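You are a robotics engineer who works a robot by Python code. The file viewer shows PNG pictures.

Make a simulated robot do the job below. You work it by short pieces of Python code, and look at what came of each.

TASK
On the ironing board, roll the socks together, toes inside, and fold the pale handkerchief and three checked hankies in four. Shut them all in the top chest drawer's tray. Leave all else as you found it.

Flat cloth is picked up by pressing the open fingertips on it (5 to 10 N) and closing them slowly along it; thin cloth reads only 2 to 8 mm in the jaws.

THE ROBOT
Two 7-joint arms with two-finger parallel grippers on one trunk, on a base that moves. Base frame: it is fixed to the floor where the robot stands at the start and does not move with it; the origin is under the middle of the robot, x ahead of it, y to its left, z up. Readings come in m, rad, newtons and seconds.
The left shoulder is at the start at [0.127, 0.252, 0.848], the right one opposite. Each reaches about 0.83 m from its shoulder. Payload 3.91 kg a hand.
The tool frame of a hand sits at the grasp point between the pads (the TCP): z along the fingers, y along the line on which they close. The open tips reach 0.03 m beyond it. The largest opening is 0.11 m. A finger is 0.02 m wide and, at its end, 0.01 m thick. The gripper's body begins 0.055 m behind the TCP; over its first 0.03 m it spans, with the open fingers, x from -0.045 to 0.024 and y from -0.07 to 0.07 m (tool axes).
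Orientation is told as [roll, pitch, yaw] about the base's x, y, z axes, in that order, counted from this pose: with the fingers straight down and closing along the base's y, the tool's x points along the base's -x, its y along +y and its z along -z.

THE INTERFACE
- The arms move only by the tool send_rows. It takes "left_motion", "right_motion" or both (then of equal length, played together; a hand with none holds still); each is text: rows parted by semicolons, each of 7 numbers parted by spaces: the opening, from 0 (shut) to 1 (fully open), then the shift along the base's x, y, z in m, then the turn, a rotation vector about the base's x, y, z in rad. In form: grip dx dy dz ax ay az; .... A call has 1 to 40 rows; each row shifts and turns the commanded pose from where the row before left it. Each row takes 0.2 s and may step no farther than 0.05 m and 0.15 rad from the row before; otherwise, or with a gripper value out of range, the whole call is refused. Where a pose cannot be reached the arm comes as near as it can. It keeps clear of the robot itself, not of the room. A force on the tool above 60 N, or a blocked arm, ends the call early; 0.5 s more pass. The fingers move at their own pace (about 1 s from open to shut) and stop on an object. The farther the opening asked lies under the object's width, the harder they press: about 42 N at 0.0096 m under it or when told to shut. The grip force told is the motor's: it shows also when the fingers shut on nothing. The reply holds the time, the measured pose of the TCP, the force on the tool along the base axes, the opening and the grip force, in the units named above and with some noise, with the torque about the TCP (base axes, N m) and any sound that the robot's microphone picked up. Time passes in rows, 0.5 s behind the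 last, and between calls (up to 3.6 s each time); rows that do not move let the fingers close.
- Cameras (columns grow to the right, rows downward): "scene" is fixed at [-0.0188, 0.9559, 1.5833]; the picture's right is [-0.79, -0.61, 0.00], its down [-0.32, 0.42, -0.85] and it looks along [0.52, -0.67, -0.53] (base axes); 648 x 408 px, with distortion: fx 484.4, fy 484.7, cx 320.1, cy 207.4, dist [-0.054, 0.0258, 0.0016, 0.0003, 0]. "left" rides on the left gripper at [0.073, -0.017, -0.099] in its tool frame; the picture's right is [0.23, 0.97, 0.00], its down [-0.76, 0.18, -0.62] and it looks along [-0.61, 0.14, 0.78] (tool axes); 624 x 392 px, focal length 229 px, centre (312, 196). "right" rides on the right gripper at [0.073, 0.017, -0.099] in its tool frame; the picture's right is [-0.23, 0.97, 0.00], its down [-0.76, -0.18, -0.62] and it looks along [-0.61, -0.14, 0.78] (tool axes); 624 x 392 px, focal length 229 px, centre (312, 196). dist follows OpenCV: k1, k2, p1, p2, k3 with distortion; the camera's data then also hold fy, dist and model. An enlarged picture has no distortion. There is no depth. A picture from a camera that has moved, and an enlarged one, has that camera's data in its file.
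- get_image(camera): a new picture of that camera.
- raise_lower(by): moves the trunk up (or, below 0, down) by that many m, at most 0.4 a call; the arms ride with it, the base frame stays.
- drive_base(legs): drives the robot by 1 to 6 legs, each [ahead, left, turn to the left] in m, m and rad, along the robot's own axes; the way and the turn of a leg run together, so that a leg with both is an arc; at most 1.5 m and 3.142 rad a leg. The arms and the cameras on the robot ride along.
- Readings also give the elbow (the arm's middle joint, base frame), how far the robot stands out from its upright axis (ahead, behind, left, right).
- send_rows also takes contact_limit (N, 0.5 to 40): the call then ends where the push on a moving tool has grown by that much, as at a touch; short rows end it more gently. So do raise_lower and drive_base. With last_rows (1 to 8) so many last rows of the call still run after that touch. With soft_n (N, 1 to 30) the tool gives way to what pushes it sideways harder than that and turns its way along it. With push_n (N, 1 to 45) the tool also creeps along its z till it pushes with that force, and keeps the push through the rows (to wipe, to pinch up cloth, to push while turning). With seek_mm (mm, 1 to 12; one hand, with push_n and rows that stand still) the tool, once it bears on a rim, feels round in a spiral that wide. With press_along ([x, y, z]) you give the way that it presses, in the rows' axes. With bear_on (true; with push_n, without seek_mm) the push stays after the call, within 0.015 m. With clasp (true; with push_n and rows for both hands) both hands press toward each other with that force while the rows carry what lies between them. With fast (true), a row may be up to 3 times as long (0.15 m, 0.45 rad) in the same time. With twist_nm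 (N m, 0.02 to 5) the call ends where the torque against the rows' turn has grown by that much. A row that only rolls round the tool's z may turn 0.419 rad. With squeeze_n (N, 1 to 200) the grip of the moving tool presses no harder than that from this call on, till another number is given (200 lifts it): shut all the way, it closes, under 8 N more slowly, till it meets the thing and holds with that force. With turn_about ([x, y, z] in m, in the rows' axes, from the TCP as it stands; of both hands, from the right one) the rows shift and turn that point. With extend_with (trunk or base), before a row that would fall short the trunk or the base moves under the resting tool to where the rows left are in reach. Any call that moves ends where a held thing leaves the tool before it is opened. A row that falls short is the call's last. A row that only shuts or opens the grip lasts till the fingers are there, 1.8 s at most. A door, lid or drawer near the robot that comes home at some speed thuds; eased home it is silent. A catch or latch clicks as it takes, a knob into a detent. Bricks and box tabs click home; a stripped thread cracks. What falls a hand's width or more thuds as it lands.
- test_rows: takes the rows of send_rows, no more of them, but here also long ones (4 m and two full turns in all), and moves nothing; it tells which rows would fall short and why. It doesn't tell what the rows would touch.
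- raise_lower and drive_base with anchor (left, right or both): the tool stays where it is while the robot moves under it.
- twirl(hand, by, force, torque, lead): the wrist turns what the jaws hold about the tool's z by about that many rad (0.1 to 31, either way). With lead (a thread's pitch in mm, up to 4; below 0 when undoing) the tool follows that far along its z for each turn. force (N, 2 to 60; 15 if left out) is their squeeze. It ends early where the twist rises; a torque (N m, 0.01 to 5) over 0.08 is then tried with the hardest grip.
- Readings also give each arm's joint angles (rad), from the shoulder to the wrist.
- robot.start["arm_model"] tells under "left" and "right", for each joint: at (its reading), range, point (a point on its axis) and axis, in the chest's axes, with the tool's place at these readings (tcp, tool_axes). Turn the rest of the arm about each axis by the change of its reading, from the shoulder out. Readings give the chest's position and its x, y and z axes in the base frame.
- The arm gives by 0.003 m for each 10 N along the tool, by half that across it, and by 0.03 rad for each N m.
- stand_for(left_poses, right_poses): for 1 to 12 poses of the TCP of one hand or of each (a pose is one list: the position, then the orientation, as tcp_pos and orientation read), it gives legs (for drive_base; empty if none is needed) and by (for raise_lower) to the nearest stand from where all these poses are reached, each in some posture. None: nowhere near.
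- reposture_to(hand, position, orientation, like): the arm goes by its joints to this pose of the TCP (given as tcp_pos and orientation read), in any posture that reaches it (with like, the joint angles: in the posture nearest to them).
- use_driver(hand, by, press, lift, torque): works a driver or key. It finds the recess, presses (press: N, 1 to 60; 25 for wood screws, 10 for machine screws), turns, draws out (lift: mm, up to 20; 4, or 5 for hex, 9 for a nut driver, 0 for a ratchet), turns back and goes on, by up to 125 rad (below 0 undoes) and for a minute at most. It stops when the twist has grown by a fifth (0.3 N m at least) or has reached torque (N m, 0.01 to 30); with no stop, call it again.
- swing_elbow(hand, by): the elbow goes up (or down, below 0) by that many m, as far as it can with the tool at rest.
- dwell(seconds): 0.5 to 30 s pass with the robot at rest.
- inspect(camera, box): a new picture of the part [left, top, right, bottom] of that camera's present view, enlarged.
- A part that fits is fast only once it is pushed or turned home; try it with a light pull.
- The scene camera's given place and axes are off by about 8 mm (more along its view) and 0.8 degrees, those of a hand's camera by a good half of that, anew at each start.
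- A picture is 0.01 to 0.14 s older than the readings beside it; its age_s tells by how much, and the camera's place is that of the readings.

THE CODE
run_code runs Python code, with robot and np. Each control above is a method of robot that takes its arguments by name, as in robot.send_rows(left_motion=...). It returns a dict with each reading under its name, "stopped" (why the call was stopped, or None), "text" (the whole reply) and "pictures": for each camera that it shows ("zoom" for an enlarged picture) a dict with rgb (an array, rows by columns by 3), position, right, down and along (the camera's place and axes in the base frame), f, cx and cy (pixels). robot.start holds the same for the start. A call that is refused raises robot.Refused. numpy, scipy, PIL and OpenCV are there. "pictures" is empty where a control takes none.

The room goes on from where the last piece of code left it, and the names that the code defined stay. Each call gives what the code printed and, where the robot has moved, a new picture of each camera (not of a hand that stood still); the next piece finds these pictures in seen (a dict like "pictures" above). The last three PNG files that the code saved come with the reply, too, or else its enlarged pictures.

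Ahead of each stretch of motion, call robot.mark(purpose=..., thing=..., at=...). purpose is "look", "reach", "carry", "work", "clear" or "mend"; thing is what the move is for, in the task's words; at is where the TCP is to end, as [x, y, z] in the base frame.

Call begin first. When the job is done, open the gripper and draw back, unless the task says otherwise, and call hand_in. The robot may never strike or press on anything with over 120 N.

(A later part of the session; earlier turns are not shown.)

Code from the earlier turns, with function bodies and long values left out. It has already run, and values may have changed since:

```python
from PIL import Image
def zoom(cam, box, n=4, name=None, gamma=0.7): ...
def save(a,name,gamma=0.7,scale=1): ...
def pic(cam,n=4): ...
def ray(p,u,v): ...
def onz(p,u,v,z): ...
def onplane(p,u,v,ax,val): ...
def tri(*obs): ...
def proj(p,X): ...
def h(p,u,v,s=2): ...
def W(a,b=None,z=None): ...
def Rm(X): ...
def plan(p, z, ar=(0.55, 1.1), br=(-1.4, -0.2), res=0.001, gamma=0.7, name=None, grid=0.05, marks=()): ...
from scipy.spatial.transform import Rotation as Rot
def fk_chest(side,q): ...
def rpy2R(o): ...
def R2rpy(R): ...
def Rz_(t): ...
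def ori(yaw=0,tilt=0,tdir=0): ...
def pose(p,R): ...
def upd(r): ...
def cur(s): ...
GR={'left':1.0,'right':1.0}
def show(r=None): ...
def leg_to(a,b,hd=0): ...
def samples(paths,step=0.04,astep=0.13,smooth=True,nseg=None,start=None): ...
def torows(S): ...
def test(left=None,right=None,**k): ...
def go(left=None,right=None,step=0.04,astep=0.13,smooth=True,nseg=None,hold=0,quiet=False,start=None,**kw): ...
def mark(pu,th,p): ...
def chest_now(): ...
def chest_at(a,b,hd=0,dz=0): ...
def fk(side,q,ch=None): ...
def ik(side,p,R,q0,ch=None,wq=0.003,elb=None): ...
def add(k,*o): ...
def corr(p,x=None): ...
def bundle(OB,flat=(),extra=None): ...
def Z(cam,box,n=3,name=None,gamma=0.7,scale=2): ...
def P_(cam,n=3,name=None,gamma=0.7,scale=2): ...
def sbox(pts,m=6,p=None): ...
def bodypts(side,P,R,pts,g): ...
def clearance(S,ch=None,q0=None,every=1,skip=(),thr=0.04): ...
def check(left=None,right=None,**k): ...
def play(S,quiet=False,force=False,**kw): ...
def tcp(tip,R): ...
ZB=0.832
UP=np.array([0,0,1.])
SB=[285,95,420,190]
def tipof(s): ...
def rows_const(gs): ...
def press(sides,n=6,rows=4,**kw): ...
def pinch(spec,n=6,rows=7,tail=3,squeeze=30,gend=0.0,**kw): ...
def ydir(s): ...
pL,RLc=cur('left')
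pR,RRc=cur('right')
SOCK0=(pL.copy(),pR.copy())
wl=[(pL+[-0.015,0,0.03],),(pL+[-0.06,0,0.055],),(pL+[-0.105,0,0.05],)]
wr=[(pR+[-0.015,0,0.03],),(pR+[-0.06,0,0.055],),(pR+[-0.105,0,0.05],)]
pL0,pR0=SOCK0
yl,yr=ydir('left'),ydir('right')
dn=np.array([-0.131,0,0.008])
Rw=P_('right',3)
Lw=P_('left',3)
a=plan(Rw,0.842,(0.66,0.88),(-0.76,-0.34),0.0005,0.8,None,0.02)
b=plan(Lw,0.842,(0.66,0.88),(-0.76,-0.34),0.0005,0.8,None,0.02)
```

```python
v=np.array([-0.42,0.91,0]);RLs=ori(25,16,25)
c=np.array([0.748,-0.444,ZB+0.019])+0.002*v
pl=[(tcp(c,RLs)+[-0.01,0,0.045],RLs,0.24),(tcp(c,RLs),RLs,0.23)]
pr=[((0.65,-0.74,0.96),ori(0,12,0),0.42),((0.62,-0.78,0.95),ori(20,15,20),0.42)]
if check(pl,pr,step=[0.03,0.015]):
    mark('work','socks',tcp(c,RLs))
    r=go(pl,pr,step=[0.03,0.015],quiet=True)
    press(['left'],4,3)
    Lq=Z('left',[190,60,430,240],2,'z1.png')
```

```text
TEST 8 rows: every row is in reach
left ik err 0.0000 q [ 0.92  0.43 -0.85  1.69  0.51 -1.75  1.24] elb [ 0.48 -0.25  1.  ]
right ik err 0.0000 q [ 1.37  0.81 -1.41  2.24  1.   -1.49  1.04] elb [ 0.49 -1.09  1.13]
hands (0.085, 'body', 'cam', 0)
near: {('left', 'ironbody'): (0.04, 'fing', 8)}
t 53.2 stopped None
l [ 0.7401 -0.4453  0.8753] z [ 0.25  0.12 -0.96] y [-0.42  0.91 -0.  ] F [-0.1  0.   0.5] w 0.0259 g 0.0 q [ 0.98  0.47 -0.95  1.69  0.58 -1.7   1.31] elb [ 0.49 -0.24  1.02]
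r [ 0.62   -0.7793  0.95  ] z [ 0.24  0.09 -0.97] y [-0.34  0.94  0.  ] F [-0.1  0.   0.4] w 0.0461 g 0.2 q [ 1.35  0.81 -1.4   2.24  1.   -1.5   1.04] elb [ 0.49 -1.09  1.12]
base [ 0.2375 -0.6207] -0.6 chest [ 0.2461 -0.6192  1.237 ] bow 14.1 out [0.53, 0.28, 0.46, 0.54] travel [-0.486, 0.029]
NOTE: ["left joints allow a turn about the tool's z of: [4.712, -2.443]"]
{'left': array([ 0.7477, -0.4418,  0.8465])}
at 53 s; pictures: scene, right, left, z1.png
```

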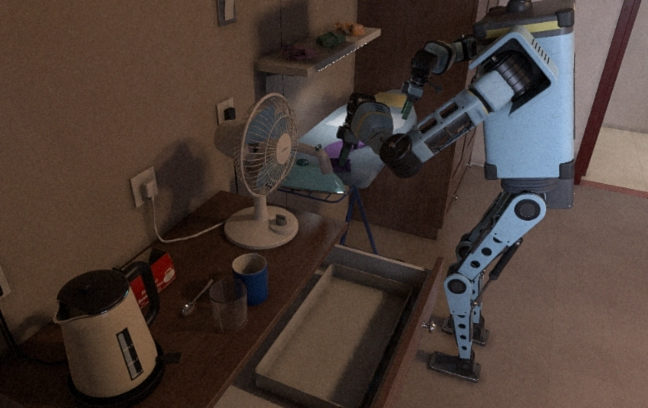

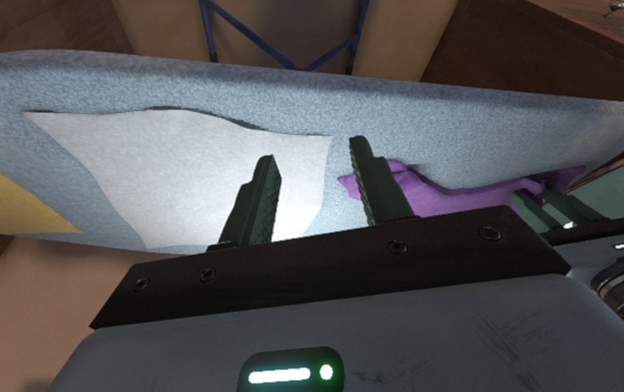

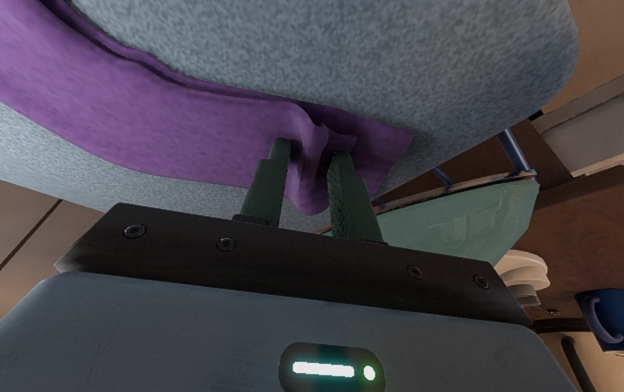

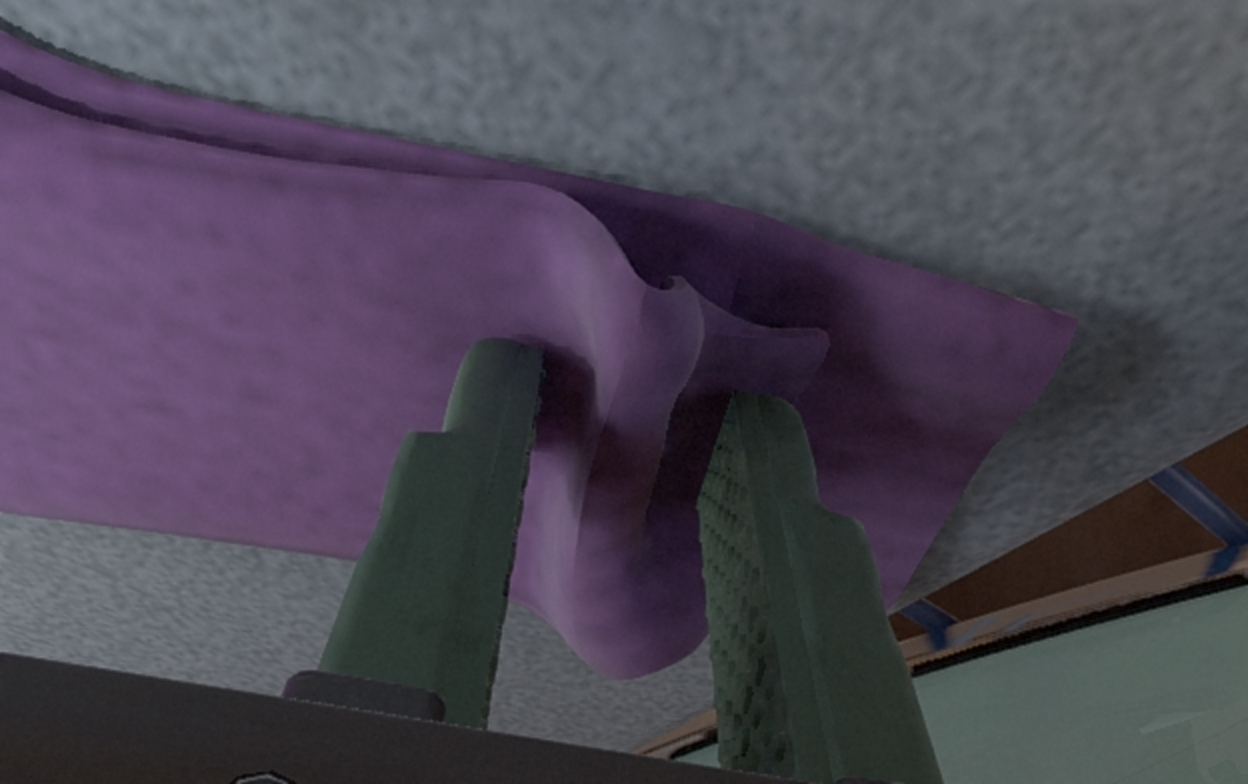

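```python
d=W(0.015*v)/6
rows=['%.4f 0 0 0 0 0 0'%GR['left']]*3+['%.4f %.5f %.5f %.5f 0 0 0'%(g,*d) for g in np.linspace(GR['left'],0.5,7)[1:]]
r=upd(robot.send_rows(left_motion=';'.join(rows),push_n=3,press_along=[0,0,-1]));GR['left']=0.5;show();print(tipof('left'))
Lq=Z('left',[190,60,430,240],2,'z1.png')
```

```text
t 55.3 stopped None
l [ 0.7335 -0.4323  0.8724] z [ 0.25  0.11 -0.96] y [-0.42  0.91 -0.  ] F [ 0.9 -1.6  2.2] w 0.0554 g 0.2 q [ 0.96  0.51 -0.93  1.73  0.59 -1.69  1.3 ] elb [ 0.48 -0.23  1.02]
r [ 0.6199 -0.7795  0.9499] z [ 0.24  0.09 -0.97] y [-0.33  0.94  0.  ] F [-0.  -0.1  0.3] w 0.0461 g 0.1 q [ 1.35  0.81 -1.4   2.24  1.   -1.5   1.04] elb [ 0.49 -1.09  1.12]
base [ 0.2375 -0.6207] -0.6 chest [ 0.246  -0.6195  1.237 ] bow 14.1 out [0.53, 0.28, 0.47, 0.54] travel [-0.486, 0.029]
NOTE: ["left joints allow a turn about the tool's z of: [4.712, -2.443]"]
[ 0.741  -0.4289  0.8436]
at 55 s; pictures: scene, left, z1.png
```

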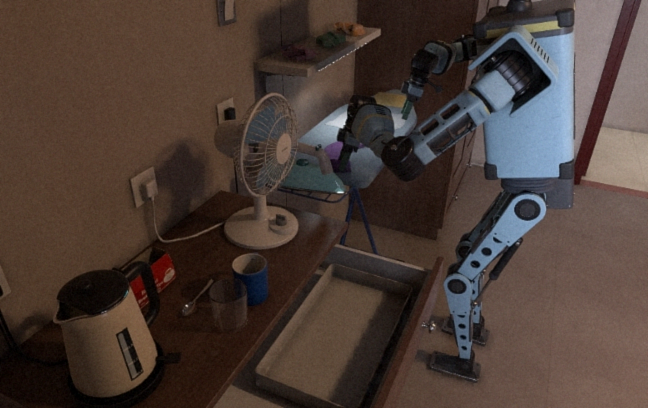

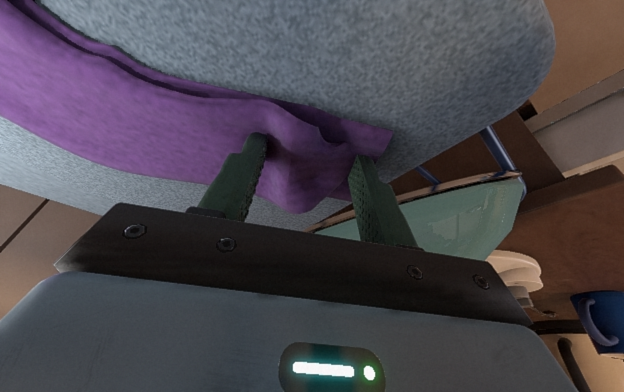

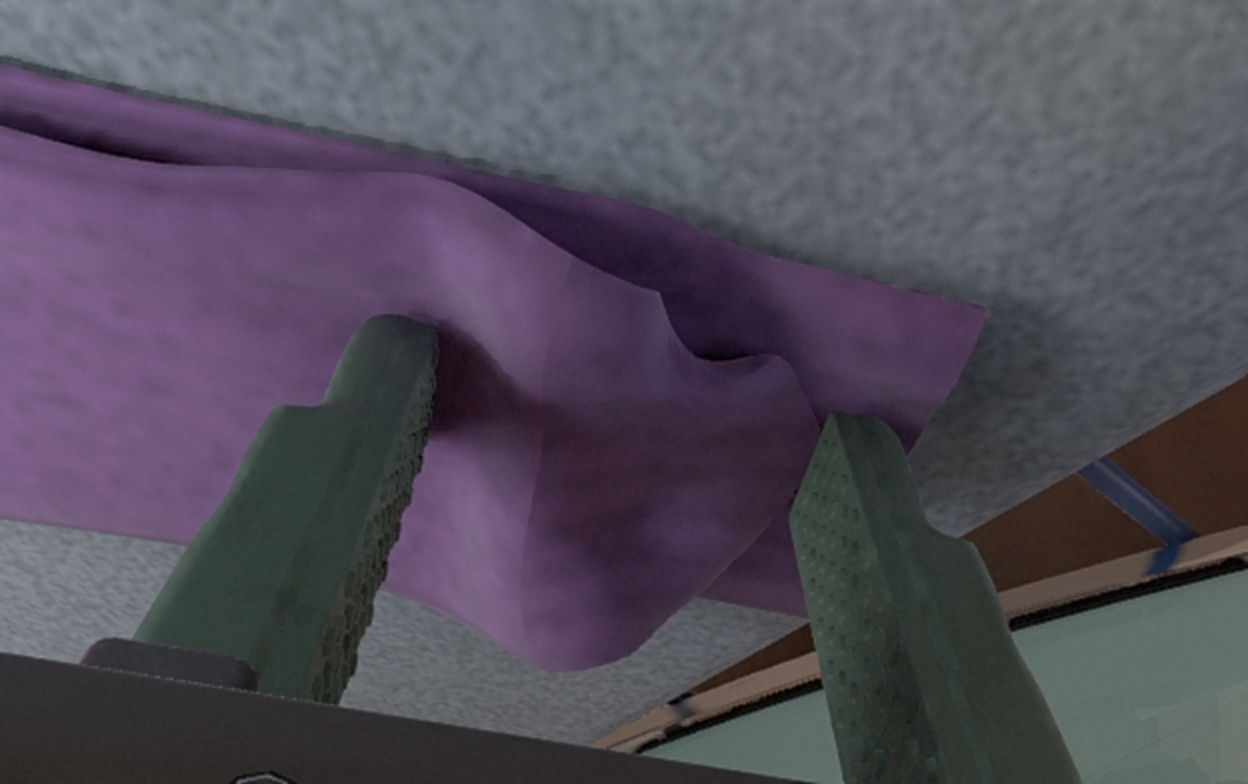

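```python
p,R=cur('left')
mark('reach','socks',(0.73,-0.69,0.87))
r=go([(p+[-0.005,-0.005,0.03],),((0.70,-0.50,0.935),ori(0,14,0),0.42)],quiet=True)
r=upd(robot.drive_base(legs=[leg_to(0.30,-0.72)]));show()
Zq=Z('scene',SB,3,'z1.png');Lq=P_('left',2,'z2.png');Rq=P_('right',2,'z3.png')
```

```text
t 58.6 stopped None
l [ 0.7624 -0.5941  0.9345] z [ 0.24  0.01 -0.97] y [-0.01  1.    0.  ] F [ 0.2 -0.   0.1] w 0.0464 g 0.1 q [ 1.06  0.45 -0.97  1.88  0.74 -1.81  1.05] elb [ 0.56 -0.34  1.03]
r [ 0.6854 -0.8756  0.95  ] z [ 0.24  0.09 -0.97] y [-0.35  0.94  0.  ] F [-0.  -0.1  0.2] w 0.0461 g 0.1 q [ 1.35  0.81 -1.4   2.24  1.   -1.5   1.04] elb [ 0.56 -1.19  1.12]
base [ 0.3021 -0.724 ] -0.1 chest [ 0.3098 -0.7197  1.237 ] bow 14.1 out [0.49, 0.28, 0.45, 0.54] travel [-0.485, 0.029]
at 59 s; pictures: scene, right, left, z1.png, z2.png, z3.png
```

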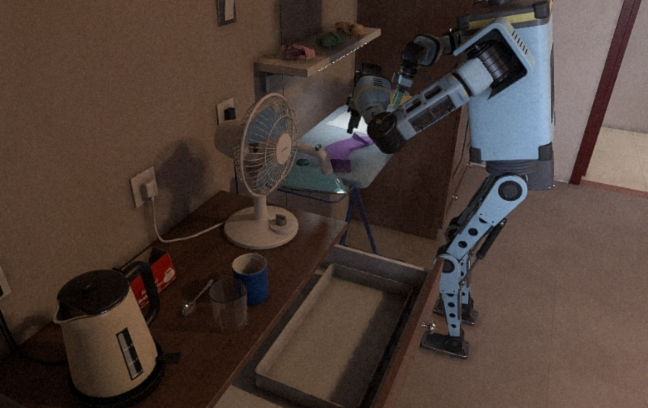

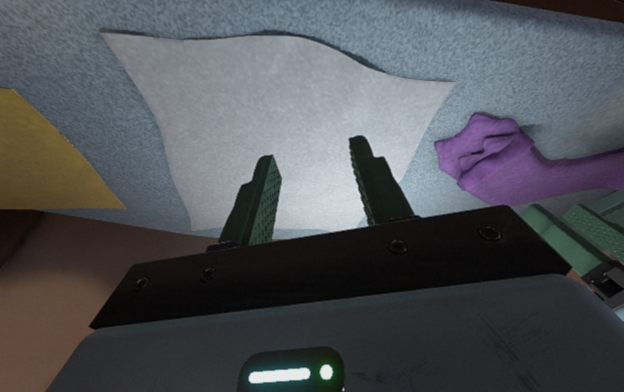

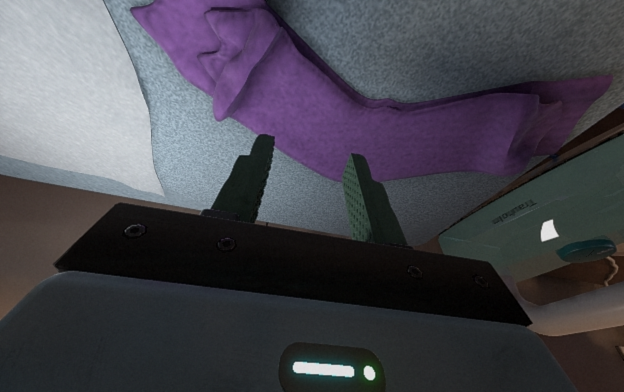

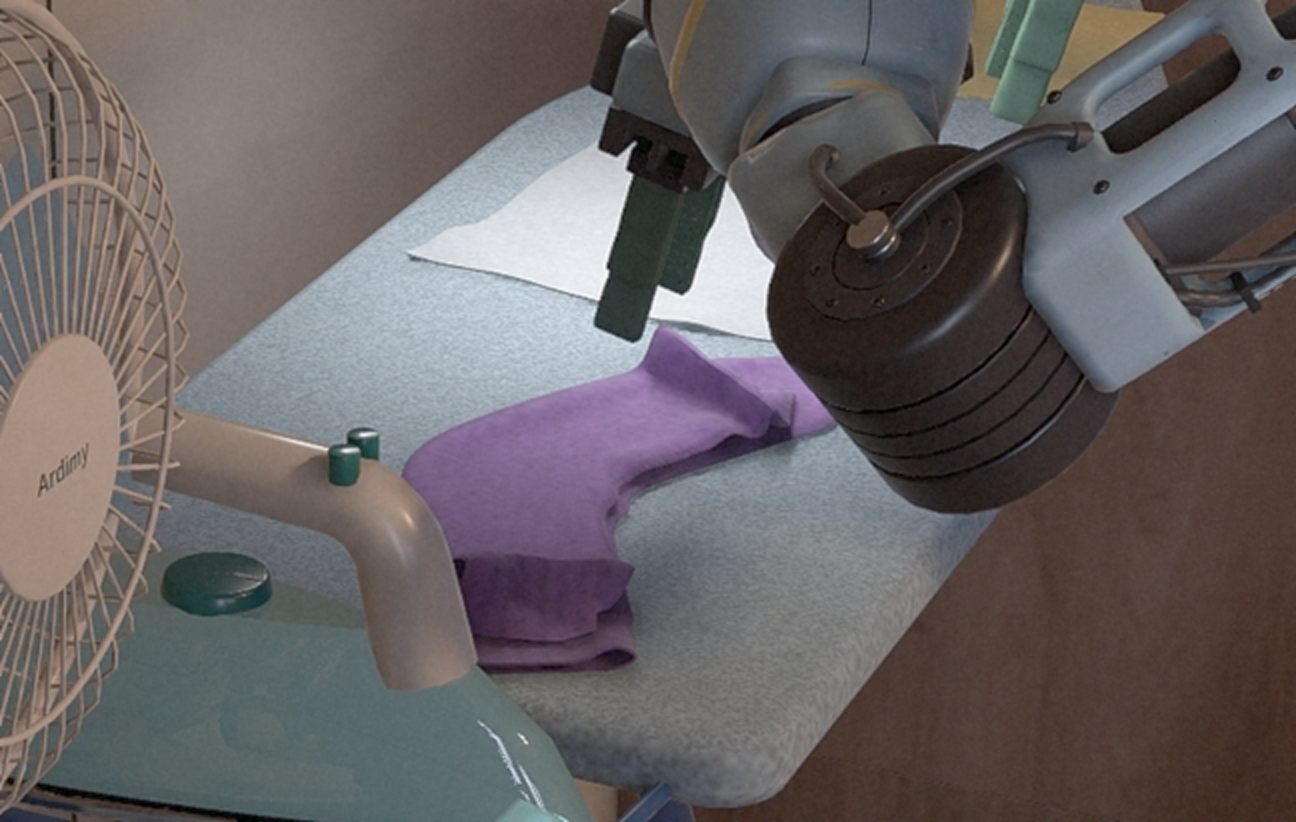

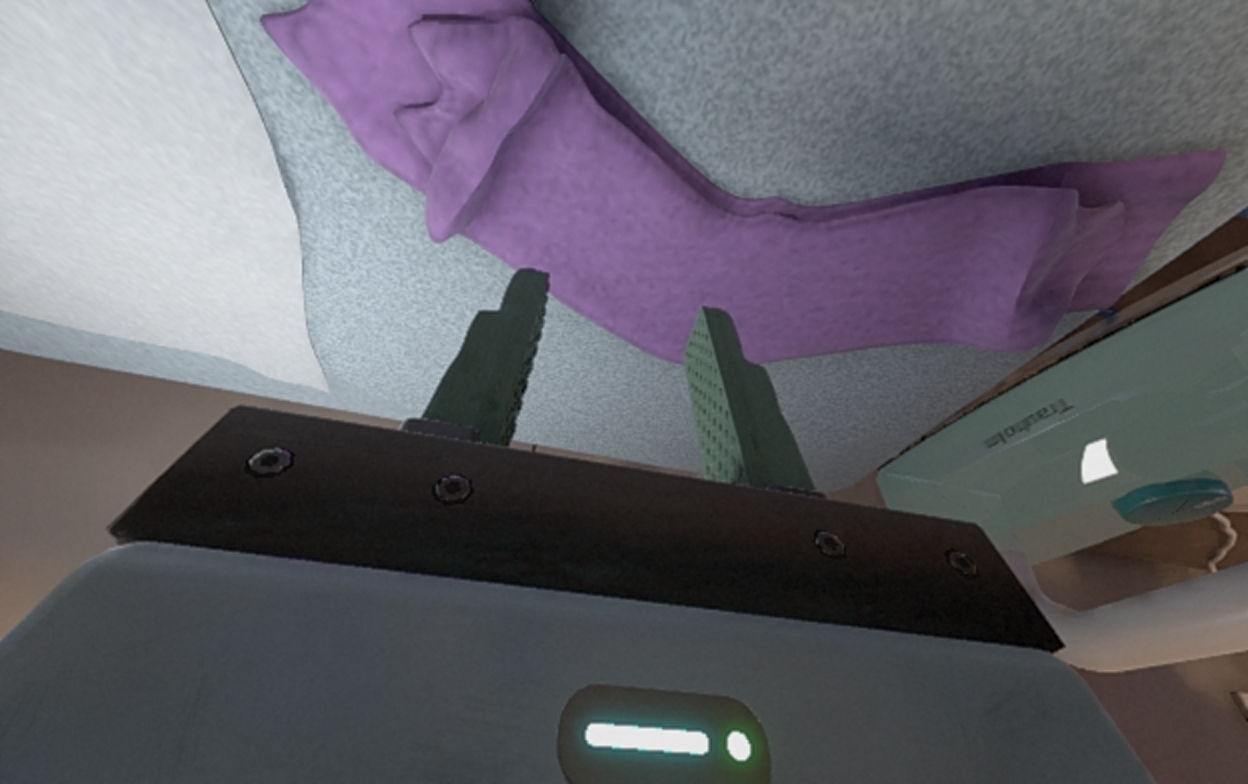

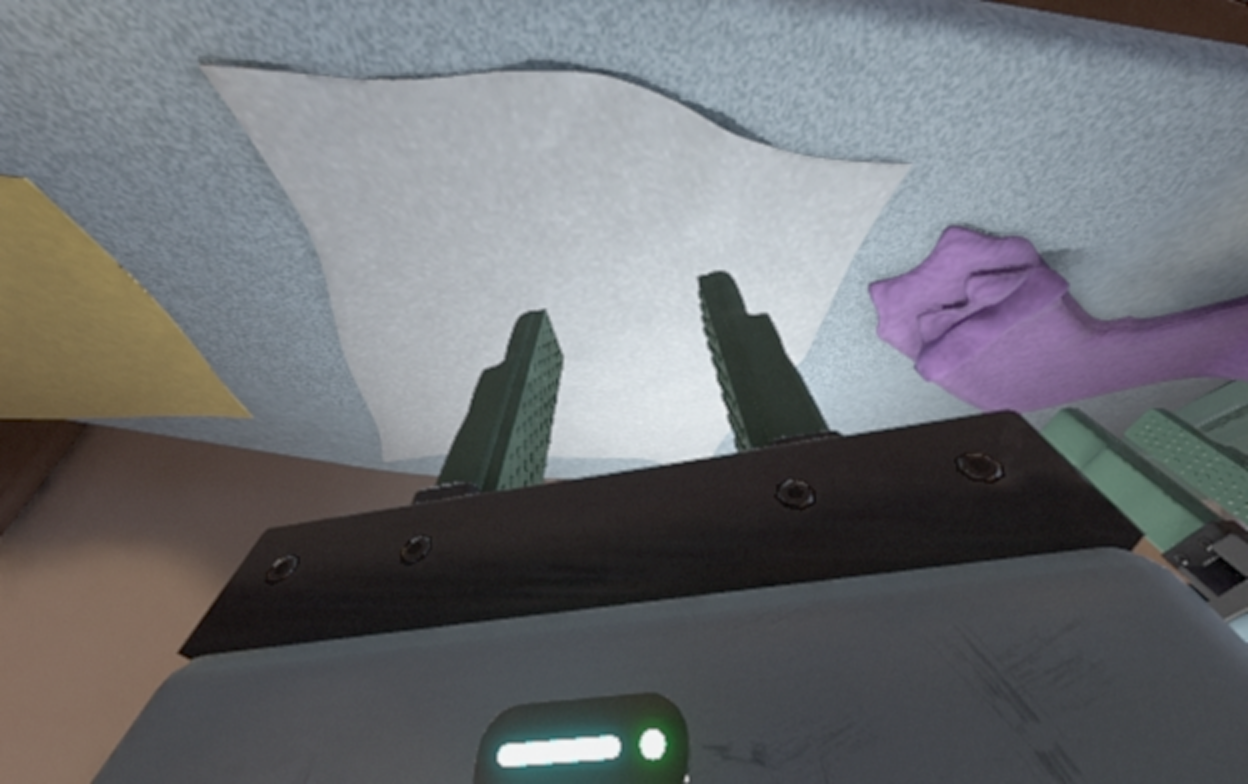

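```python
def udir(deg): return np.array([np.cos(np.radians(deg)),np.sin(np.radians(deg)),0])
def rollR(udeg,theta,side=8):
    u=udir(udeg);k=W(np.cross(UP,u))
    return Rot.from_rotvec(k*np.radians(theta)).as_matrix()@ori(udeg-90,side,udeg-90)
U0=64;u=udir(U0);O=np.array([0.7236,-0.706,0])
Rp=rollR(U0,-3)
c=O+0.024*u+[0,0,0.850]
pl=[(tcp(c,Rp)+[0.003,0.01,0.035],Rp,0.5),(tcp(c,Rp),Rp,0.5)]
pr=[((0.66,-0.90,0.955),None),((0.64,-0.91,0.96),ori(35,15,35))]
Re=rollR(U0,52);e=O+0.095*u+[0,0,0.866]
check(pl+[(tcp(e,Re),Re,0)],pr+[(None,)],step=0.03)
```

```text
TEST 14 rows: every row is in reach
left ik err 0.0000 q [ 0.86  0.44 -0.63  1.35  1.58 -1.51  0.06] elb [ 0.53 -0.34  0.99]
right ik err 0.0000 q [ 1.35  1.   -1.4   2.41  1.05 -1.42  0.79] elb [ 0.52 -1.24  1.14]
hands (0.094, 'body', 'body', 4)
near: {('left', 'ironbody'): (0.024, 'fore', 14), ('left', 'ironhandle'): (0.006, 'fore', 14), ('left', 'board'): (0.029, 'body', 14)}
at 59 s; pictures: scene
```

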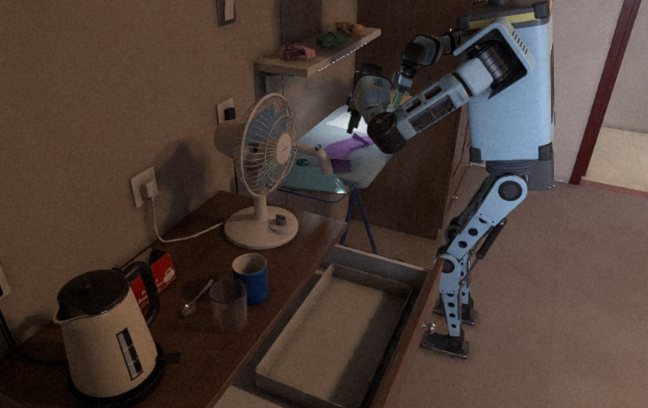

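```python
mark('reach','socks',tcp(c,Rp))
r=upd(robot.swing_elbow(hand='left',by=0.15));show()
if check(pl+[(tcp(e,Re),Re,0)],pr+[(None,)],step=0.03):
    r=go(pl,pr,step=[0.03,0.015],quiet=True)
    press(['left'],6,6)
    Lq=Z('left',[190,60,430,240],2,'z1.png');Rq=P_('right',2,'z2.png')
```

```text
t 60.2 stopped None
l [ 0.7624 -0.594   0.9347] z [ 0.24  0.01 -0.97] y [-0.02  1.    0.  ] F [-0.1  0.1  0.1] w 0.0464 g 0.1 q [ 1.64  0.58 -1.7   1.89  1.11 -1.36  1.4 ] elb [ 0.62 -0.31  1.18]
r [ 0.6854 -0.8756  0.95  ] z [ 0.24  0.09 -0.97] y [-0.35  0.94  0.  ] F [-0.1 -0.3  0.4] w 0.0461 g 0.1 q [ 1.35  0.81 -1.39  2.24  1.   -1.5   1.04] elb [ 0.56 -1.19  1.12]
base [ 0.3022 -0.7241] -0.1 chest [ 0.3099 -0.7199  1.2365] bow 14.2 out [0.49, 0.28, 0.47, 0.54] travel [-0.485, 0.029]
TEST 14 rows: every row is in reach
left ik err 0.0000 q [ 1.19  0.65 -1.26  1.35  2.04 -1.14 -0.03] elb [ 0.56 -0.29  1.07]
right ik err 0.0000 q [ 1.35  1.   -1.4   2.41  1.05 -1.42  0.79] elb [ 0.52 -1.24  1.14]
hands (0.094, 'body', 'body', 4)
near: {('left', 'ironhandle'): (-0.001, 'fore', 14), ('left', 'board'): (0.029, 'body', 14)}
t 63.4 stopped None
l [ 0.7294 -0.6844  0.8709] z [ 0.15 -0.01 -0.99] y [0.44 0.89 0.06] F [-0.3  0.5  5.8] w 0.0554 g 0.2 q [ 1.55  0.31 -1.78  1.71  1.12 -1.31  1.03] elb [ 0.64 -0.39  1.14]
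r [ 0.6397 -0.9102  0.9601] z [ 0.21  0.15 -0.97] y [-0.57  0.82  0.  ] F [-0.2 -0.1  0.1] w 0.0461 g 0.2 q [ 1.33  1.   -1.39  2.41  1.05 -1.41  0.78] elb [ 0.51 -1.24  1.14]
base [ 0.3022 -0.7241] -0.1 chest [ 0.3086 -0.7197  1.2374] bow 14.0 out [0.46, 0.28, 0.39, 0.58] travel [-0.485, 0.029]
NOTE: ["left joints allow a turn about the tool's z of: [4.189, -2.793]"]
{'left': array([ 0.7338, -0.6846,  0.8412])}
at 63 s; pictures: scene, right, left, z1.png, z2.png
```

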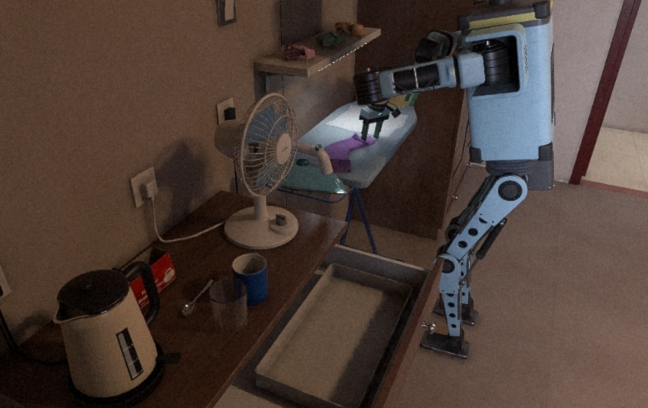

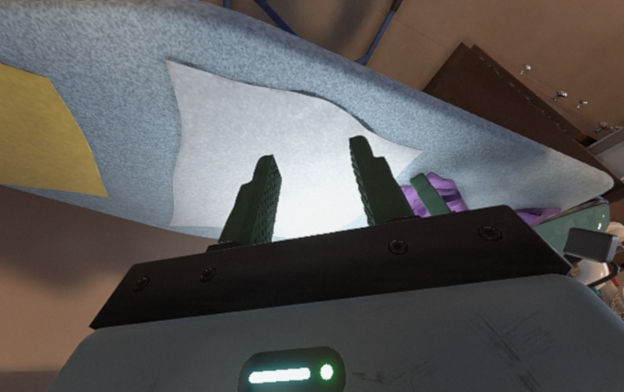

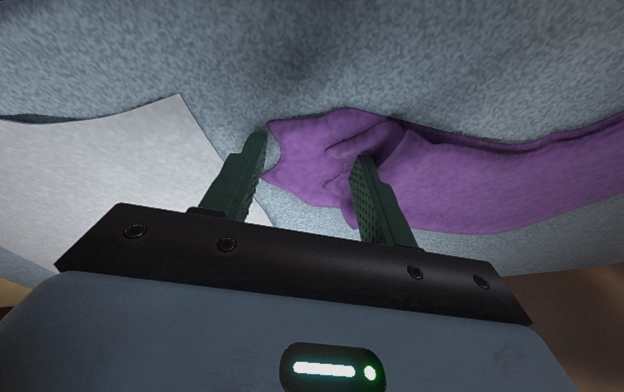

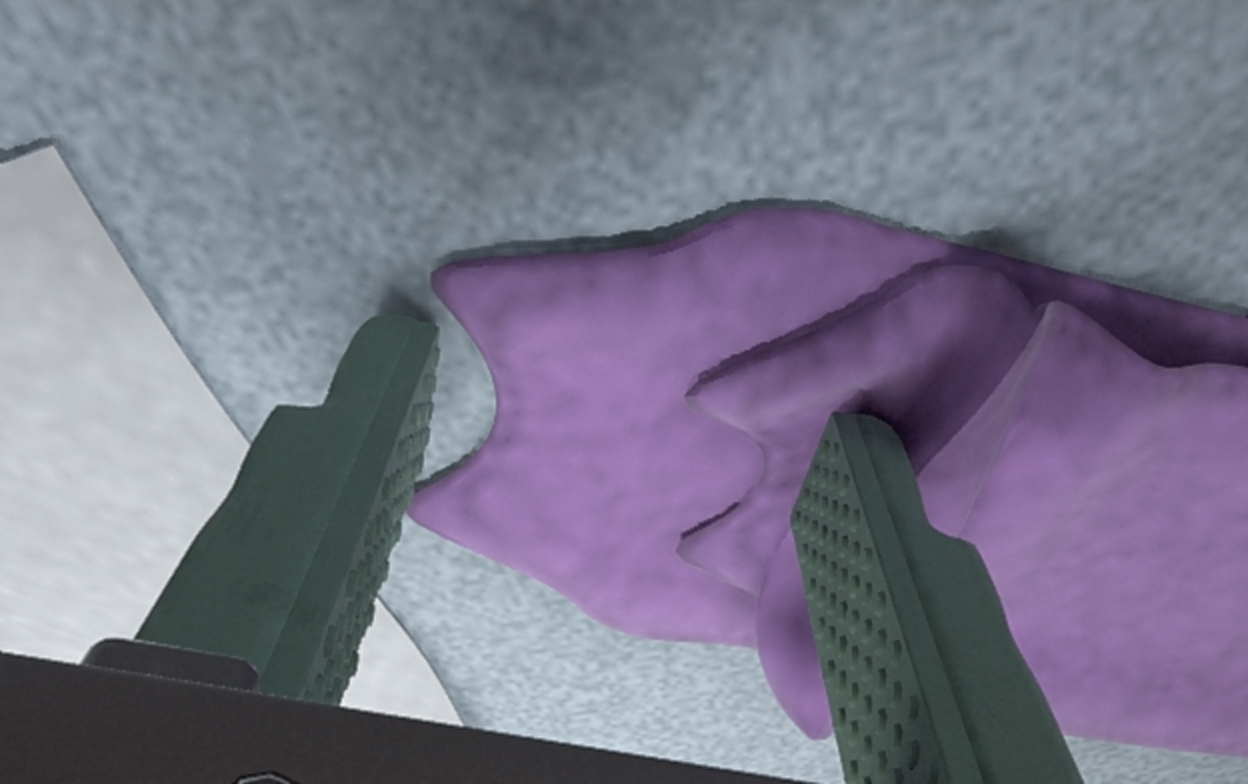

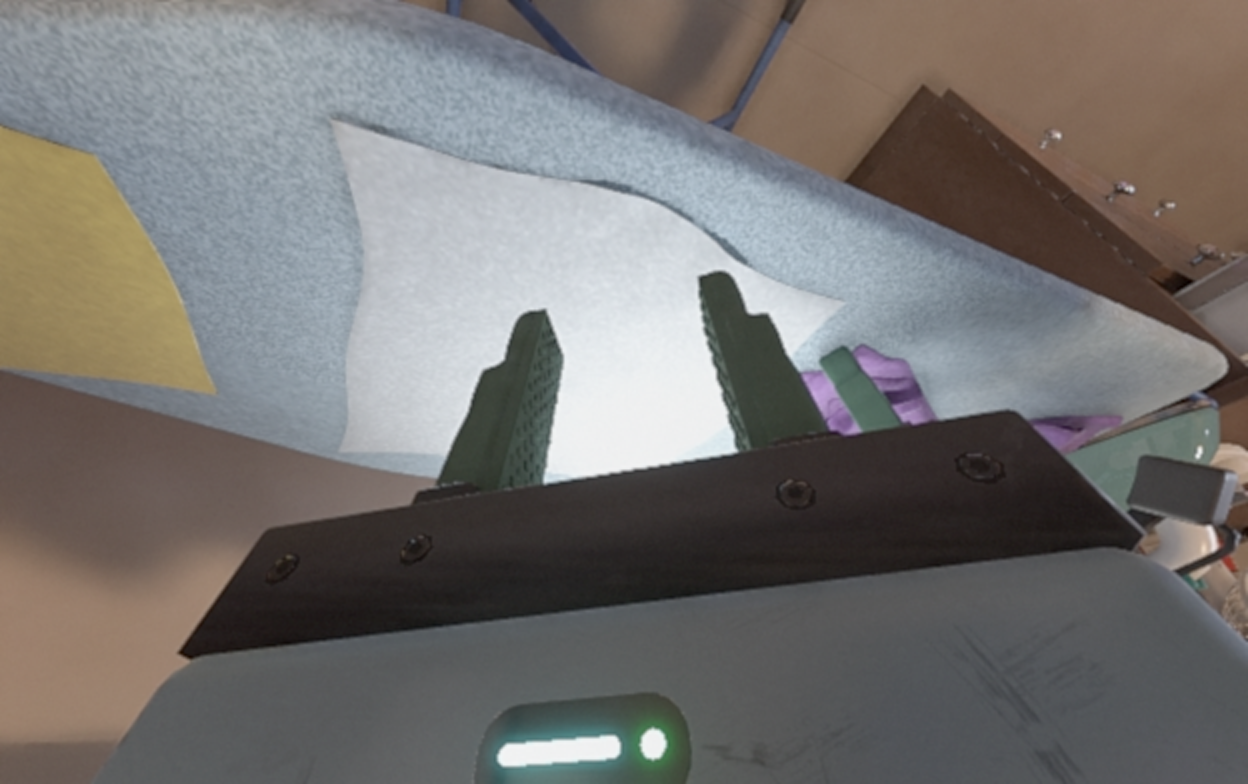

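```python
mark('work','socks',tcp(e,Re))
def sweep(spec,g1,n=6,rows=4,**kw):
    M={}
    for s,d in spec.items():
        d=W(np.array(d,float))/rows
        M[s+'_motion']=';'.join('%.4f %.5f %.5f %.5f 0 0 0'%(g,*d) for g in np.linspace(GR[s],g1,rows+1)[1:])
    r=upd(robot.send_rows(**M,push_n=n,press_along=[0,0,-1],**kw))
    for s in spec: GR[s]=g1
    show(r);print({s:tipof(s) for s in spec});return r
sweep({'left':0.015*u},0.22,rows=5)
Lq=Z('left',[190,60,430,240],2,'z1.png')
Zq=Z('scene',sbox([(0.68,-0.74,0.83),(0.82,-0.58,0.9),(0.8,-0.74,0.9),(0.68,-0.6,0.83)]),3,'z2.png')
```

```text
t 64.8 stopped None
l [ 0.7352 -0.6723  0.8718] z [ 0.15 -0.01 -0.99] y [0.44 0.89 0.05] F [-1.7 -2.   6.5] w 0.0243 g 0.1 q [ 1.55  0.35 -1.78  1.72  1.13 -1.29  1.  ] elb [ 0.64 -0.38  1.14]
r [ 0.6396 -0.9106  0.9602] z [ 0.21  0.15 -0.97] y [-0.57  0.82  0.  ] F [-0.  -0.2 -0.2] w 0.0461 g 0.0 q [ 1.33  1.   -1.39  2.41  1.05 -1.41  0.78] elb [ 0.51 -1.24  1.14]
base [ 0.3021 -0.7242] -0.1 chest [ 0.3085 -0.7201  1.2374] bow 14.0 out [0.47, 0.28, 0.4, 0.58] travel [-0.485, 0.029]
NOTE: ["left joints allow a turn about the tool's z of: [4.014, -2.967]"]
{'left': array([ 0.7396, -0.6727,  0.8421])}
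at 65 s; pictures: scene, left, z1.png, z2.png
```

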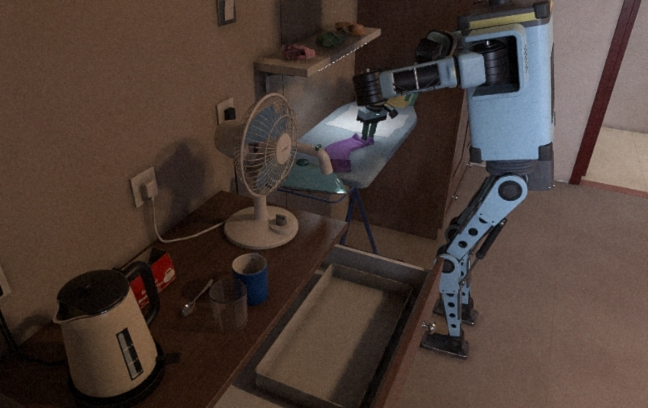

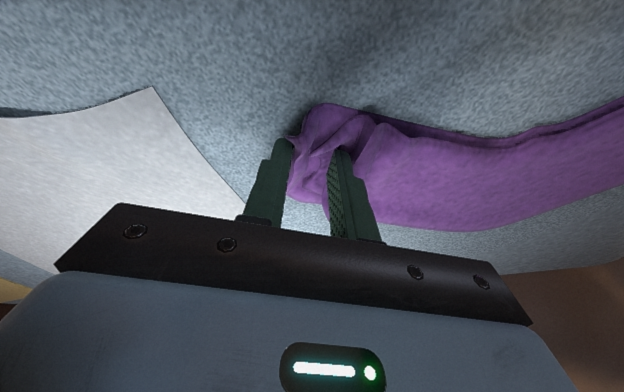

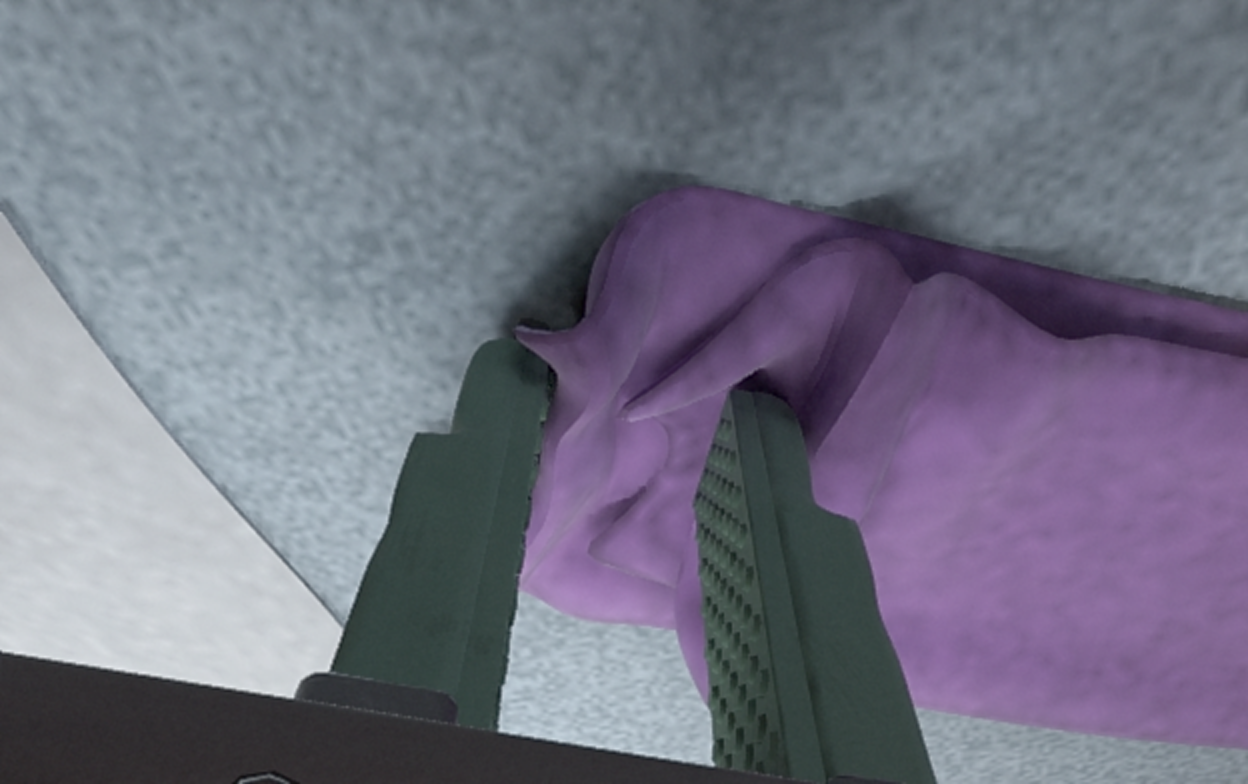

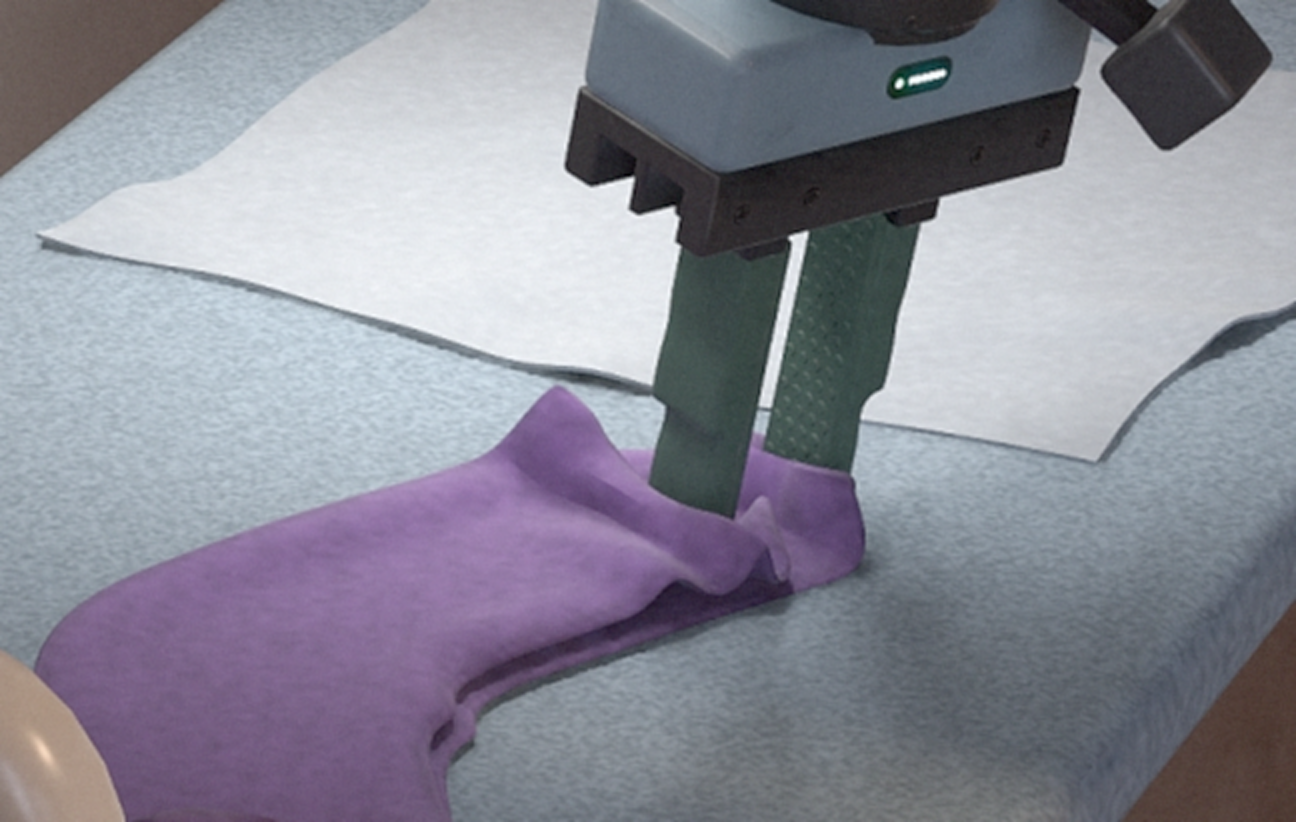

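```python
pinch({'left':0.009*u},rows=4,tail=3,squeeze=15)
t0=tipof('left');s0=(t0-O)@u;print('s',s0)
def rp(s,z,th,side=8):
    R=rollR(U0,th,side);return (tcp(O+s*u+[0,0,z],R),R)
pl=[rp(s0+0.002,0.858,5),rp(s0+0.022,0.876,22),rp(s0+0.045,0.870,38),rp(s0+0.050,0.860,44)]
check(pl,None,step=0.012,astep=0.1)
Lq=Z('left',[190,60,430,240],2,'z1.png')
SKB=sbox([(0.68,-0.74,0.83),(0.84,-0.52,0.9),(0.8,-0.74,0.9),(0.68,-0.55,0.83)])
Zq=Z('scene',SKB,3,'z2.png')
```

```text
t 66.5 stopped None
l [ 0.7396 -0.6635  0.8721] z [ 0.14 -0.01 -0.99] y [0.45 0.89 0.05] F [-0.4 -0.1  6.4] w 0.0054 g 13.4 q [ 1.55  0.37 -1.77  1.72  1.13 -1.29  0.98] elb [ 0.64 -0.37  1.14]
r [ 0.6397 -0.9103  0.9603] z [ 0.21  0.15 -0.97] y [-0.57  0.82  0.  ] F [-0.2 -0.1  0.3] w 0.0461 g 0.0 q [ 1.33  1.   -1.39  2.41  1.05 -1.41  0.78] elb [ 0.51 -1.24  1.14]
base [ 0.3022 -0.7241] -0.1 chest [ 0.3086 -0.7198  1.2374] bow 14.0 out [0.47, 0.28, 0.41, 0.58] travel [-0.485, 0.029]
NOTE: ["left joints allow a turn about the tool's z of: [4.014, -2.967]"]
{'left': array([ 0.7439, -0.6639,  0.8424])}
s 0.046779572753553
TEST 10 rows: every row is in reach
left ik err 0.0000 q [ 1.26  0.66 -1.35  1.42  1.93 -1.08  0.08] elb [ 0.57 -0.29  1.09]
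right ik err 0.0000 q [ 1.33  1.   -1.39  2.41  1.05 -1.41  0.78] elb [ 0.51 -1.24  1.14]
hands (0.146, 'body', 'body', 0)
near: {('left', 'ironhandle'): (0.017, 'fore', 10), ('left', 'board'): (0.038, 'body', 10)}
at 67 s; pictures: scene, left, z1.png, z2.png
```

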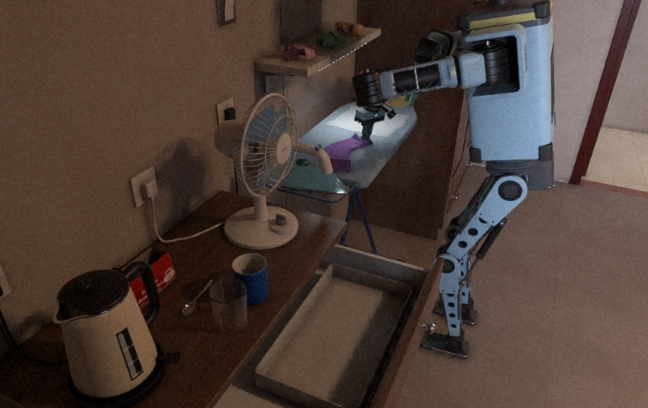

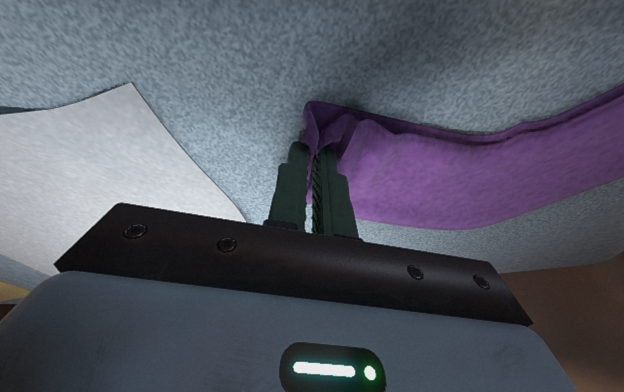

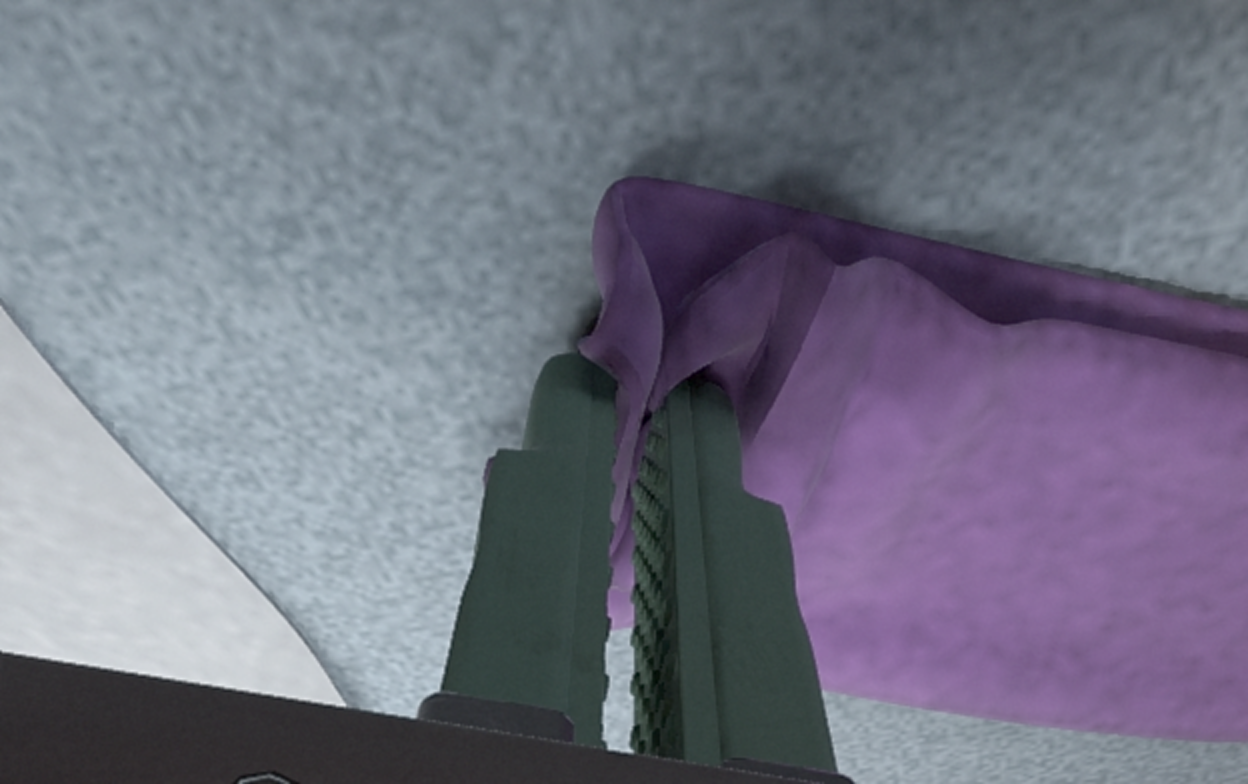

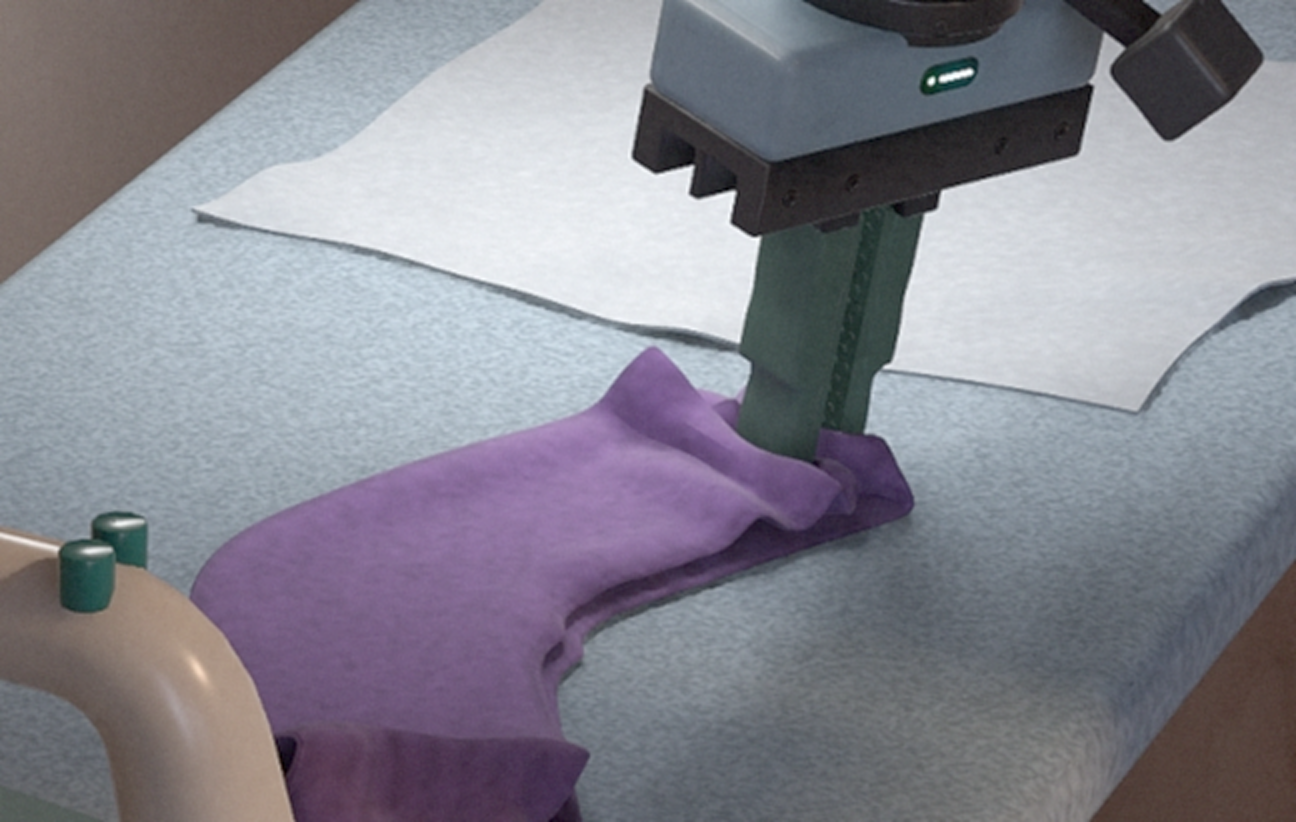

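```python
pl=[rp(s0+0.000,0.858,4),rp(s0+0.020,0.878,20),rp(s0+0.045,0.874,34),rp(s0+0.053,0.862,40)]
r=go(pl,None,step=0.012,astep=0.1)
Lq=Z('left',[190,60,430,240],2,'z1.png')
Zq=Z('scene',SKB,3,'z2.png');Rq=Z('right',[380,130,520,230],2,'z3.png')
```

```text
t 69.1 stopped None
l [ 0.7725 -0.5955  0.8821] z [-0.15 -0.63 -0.76] y [ 0.33  0.69 -0.64] F [-0.1  0.   0.9] w 0.0051 g 12.5 q [ 1.31  0.67 -1.43  1.46  1.89 -1.04  0.14] elb [ 0.57 -0.28  1.1 ]
r [ 0.64   -0.9103  0.9601] z [ 0.21  0.15 -0.97] y [-0.57  0.82  0.  ] F [-0.2 -0.3  0.2] w 0.0461 g 0.1 q [ 1.33  1.   -1.39  2.41  1.05 -1.41  0.78] elb [ 0.51 -1.23  1.14]
base [ 0.3022 -0.7241] -0.1 chest [ 0.3087 -0.7195  1.2383] bow 13.9 out [0.56, 0.28, 0.51, 0.58] travel [-0.486, 0.029]
NOTE: ["left joints allow a turn about the tool's z of: [3.142, -3.316]"]
at 69 s; pictures: scene, left, z1.png, z2.png, z3.png
```

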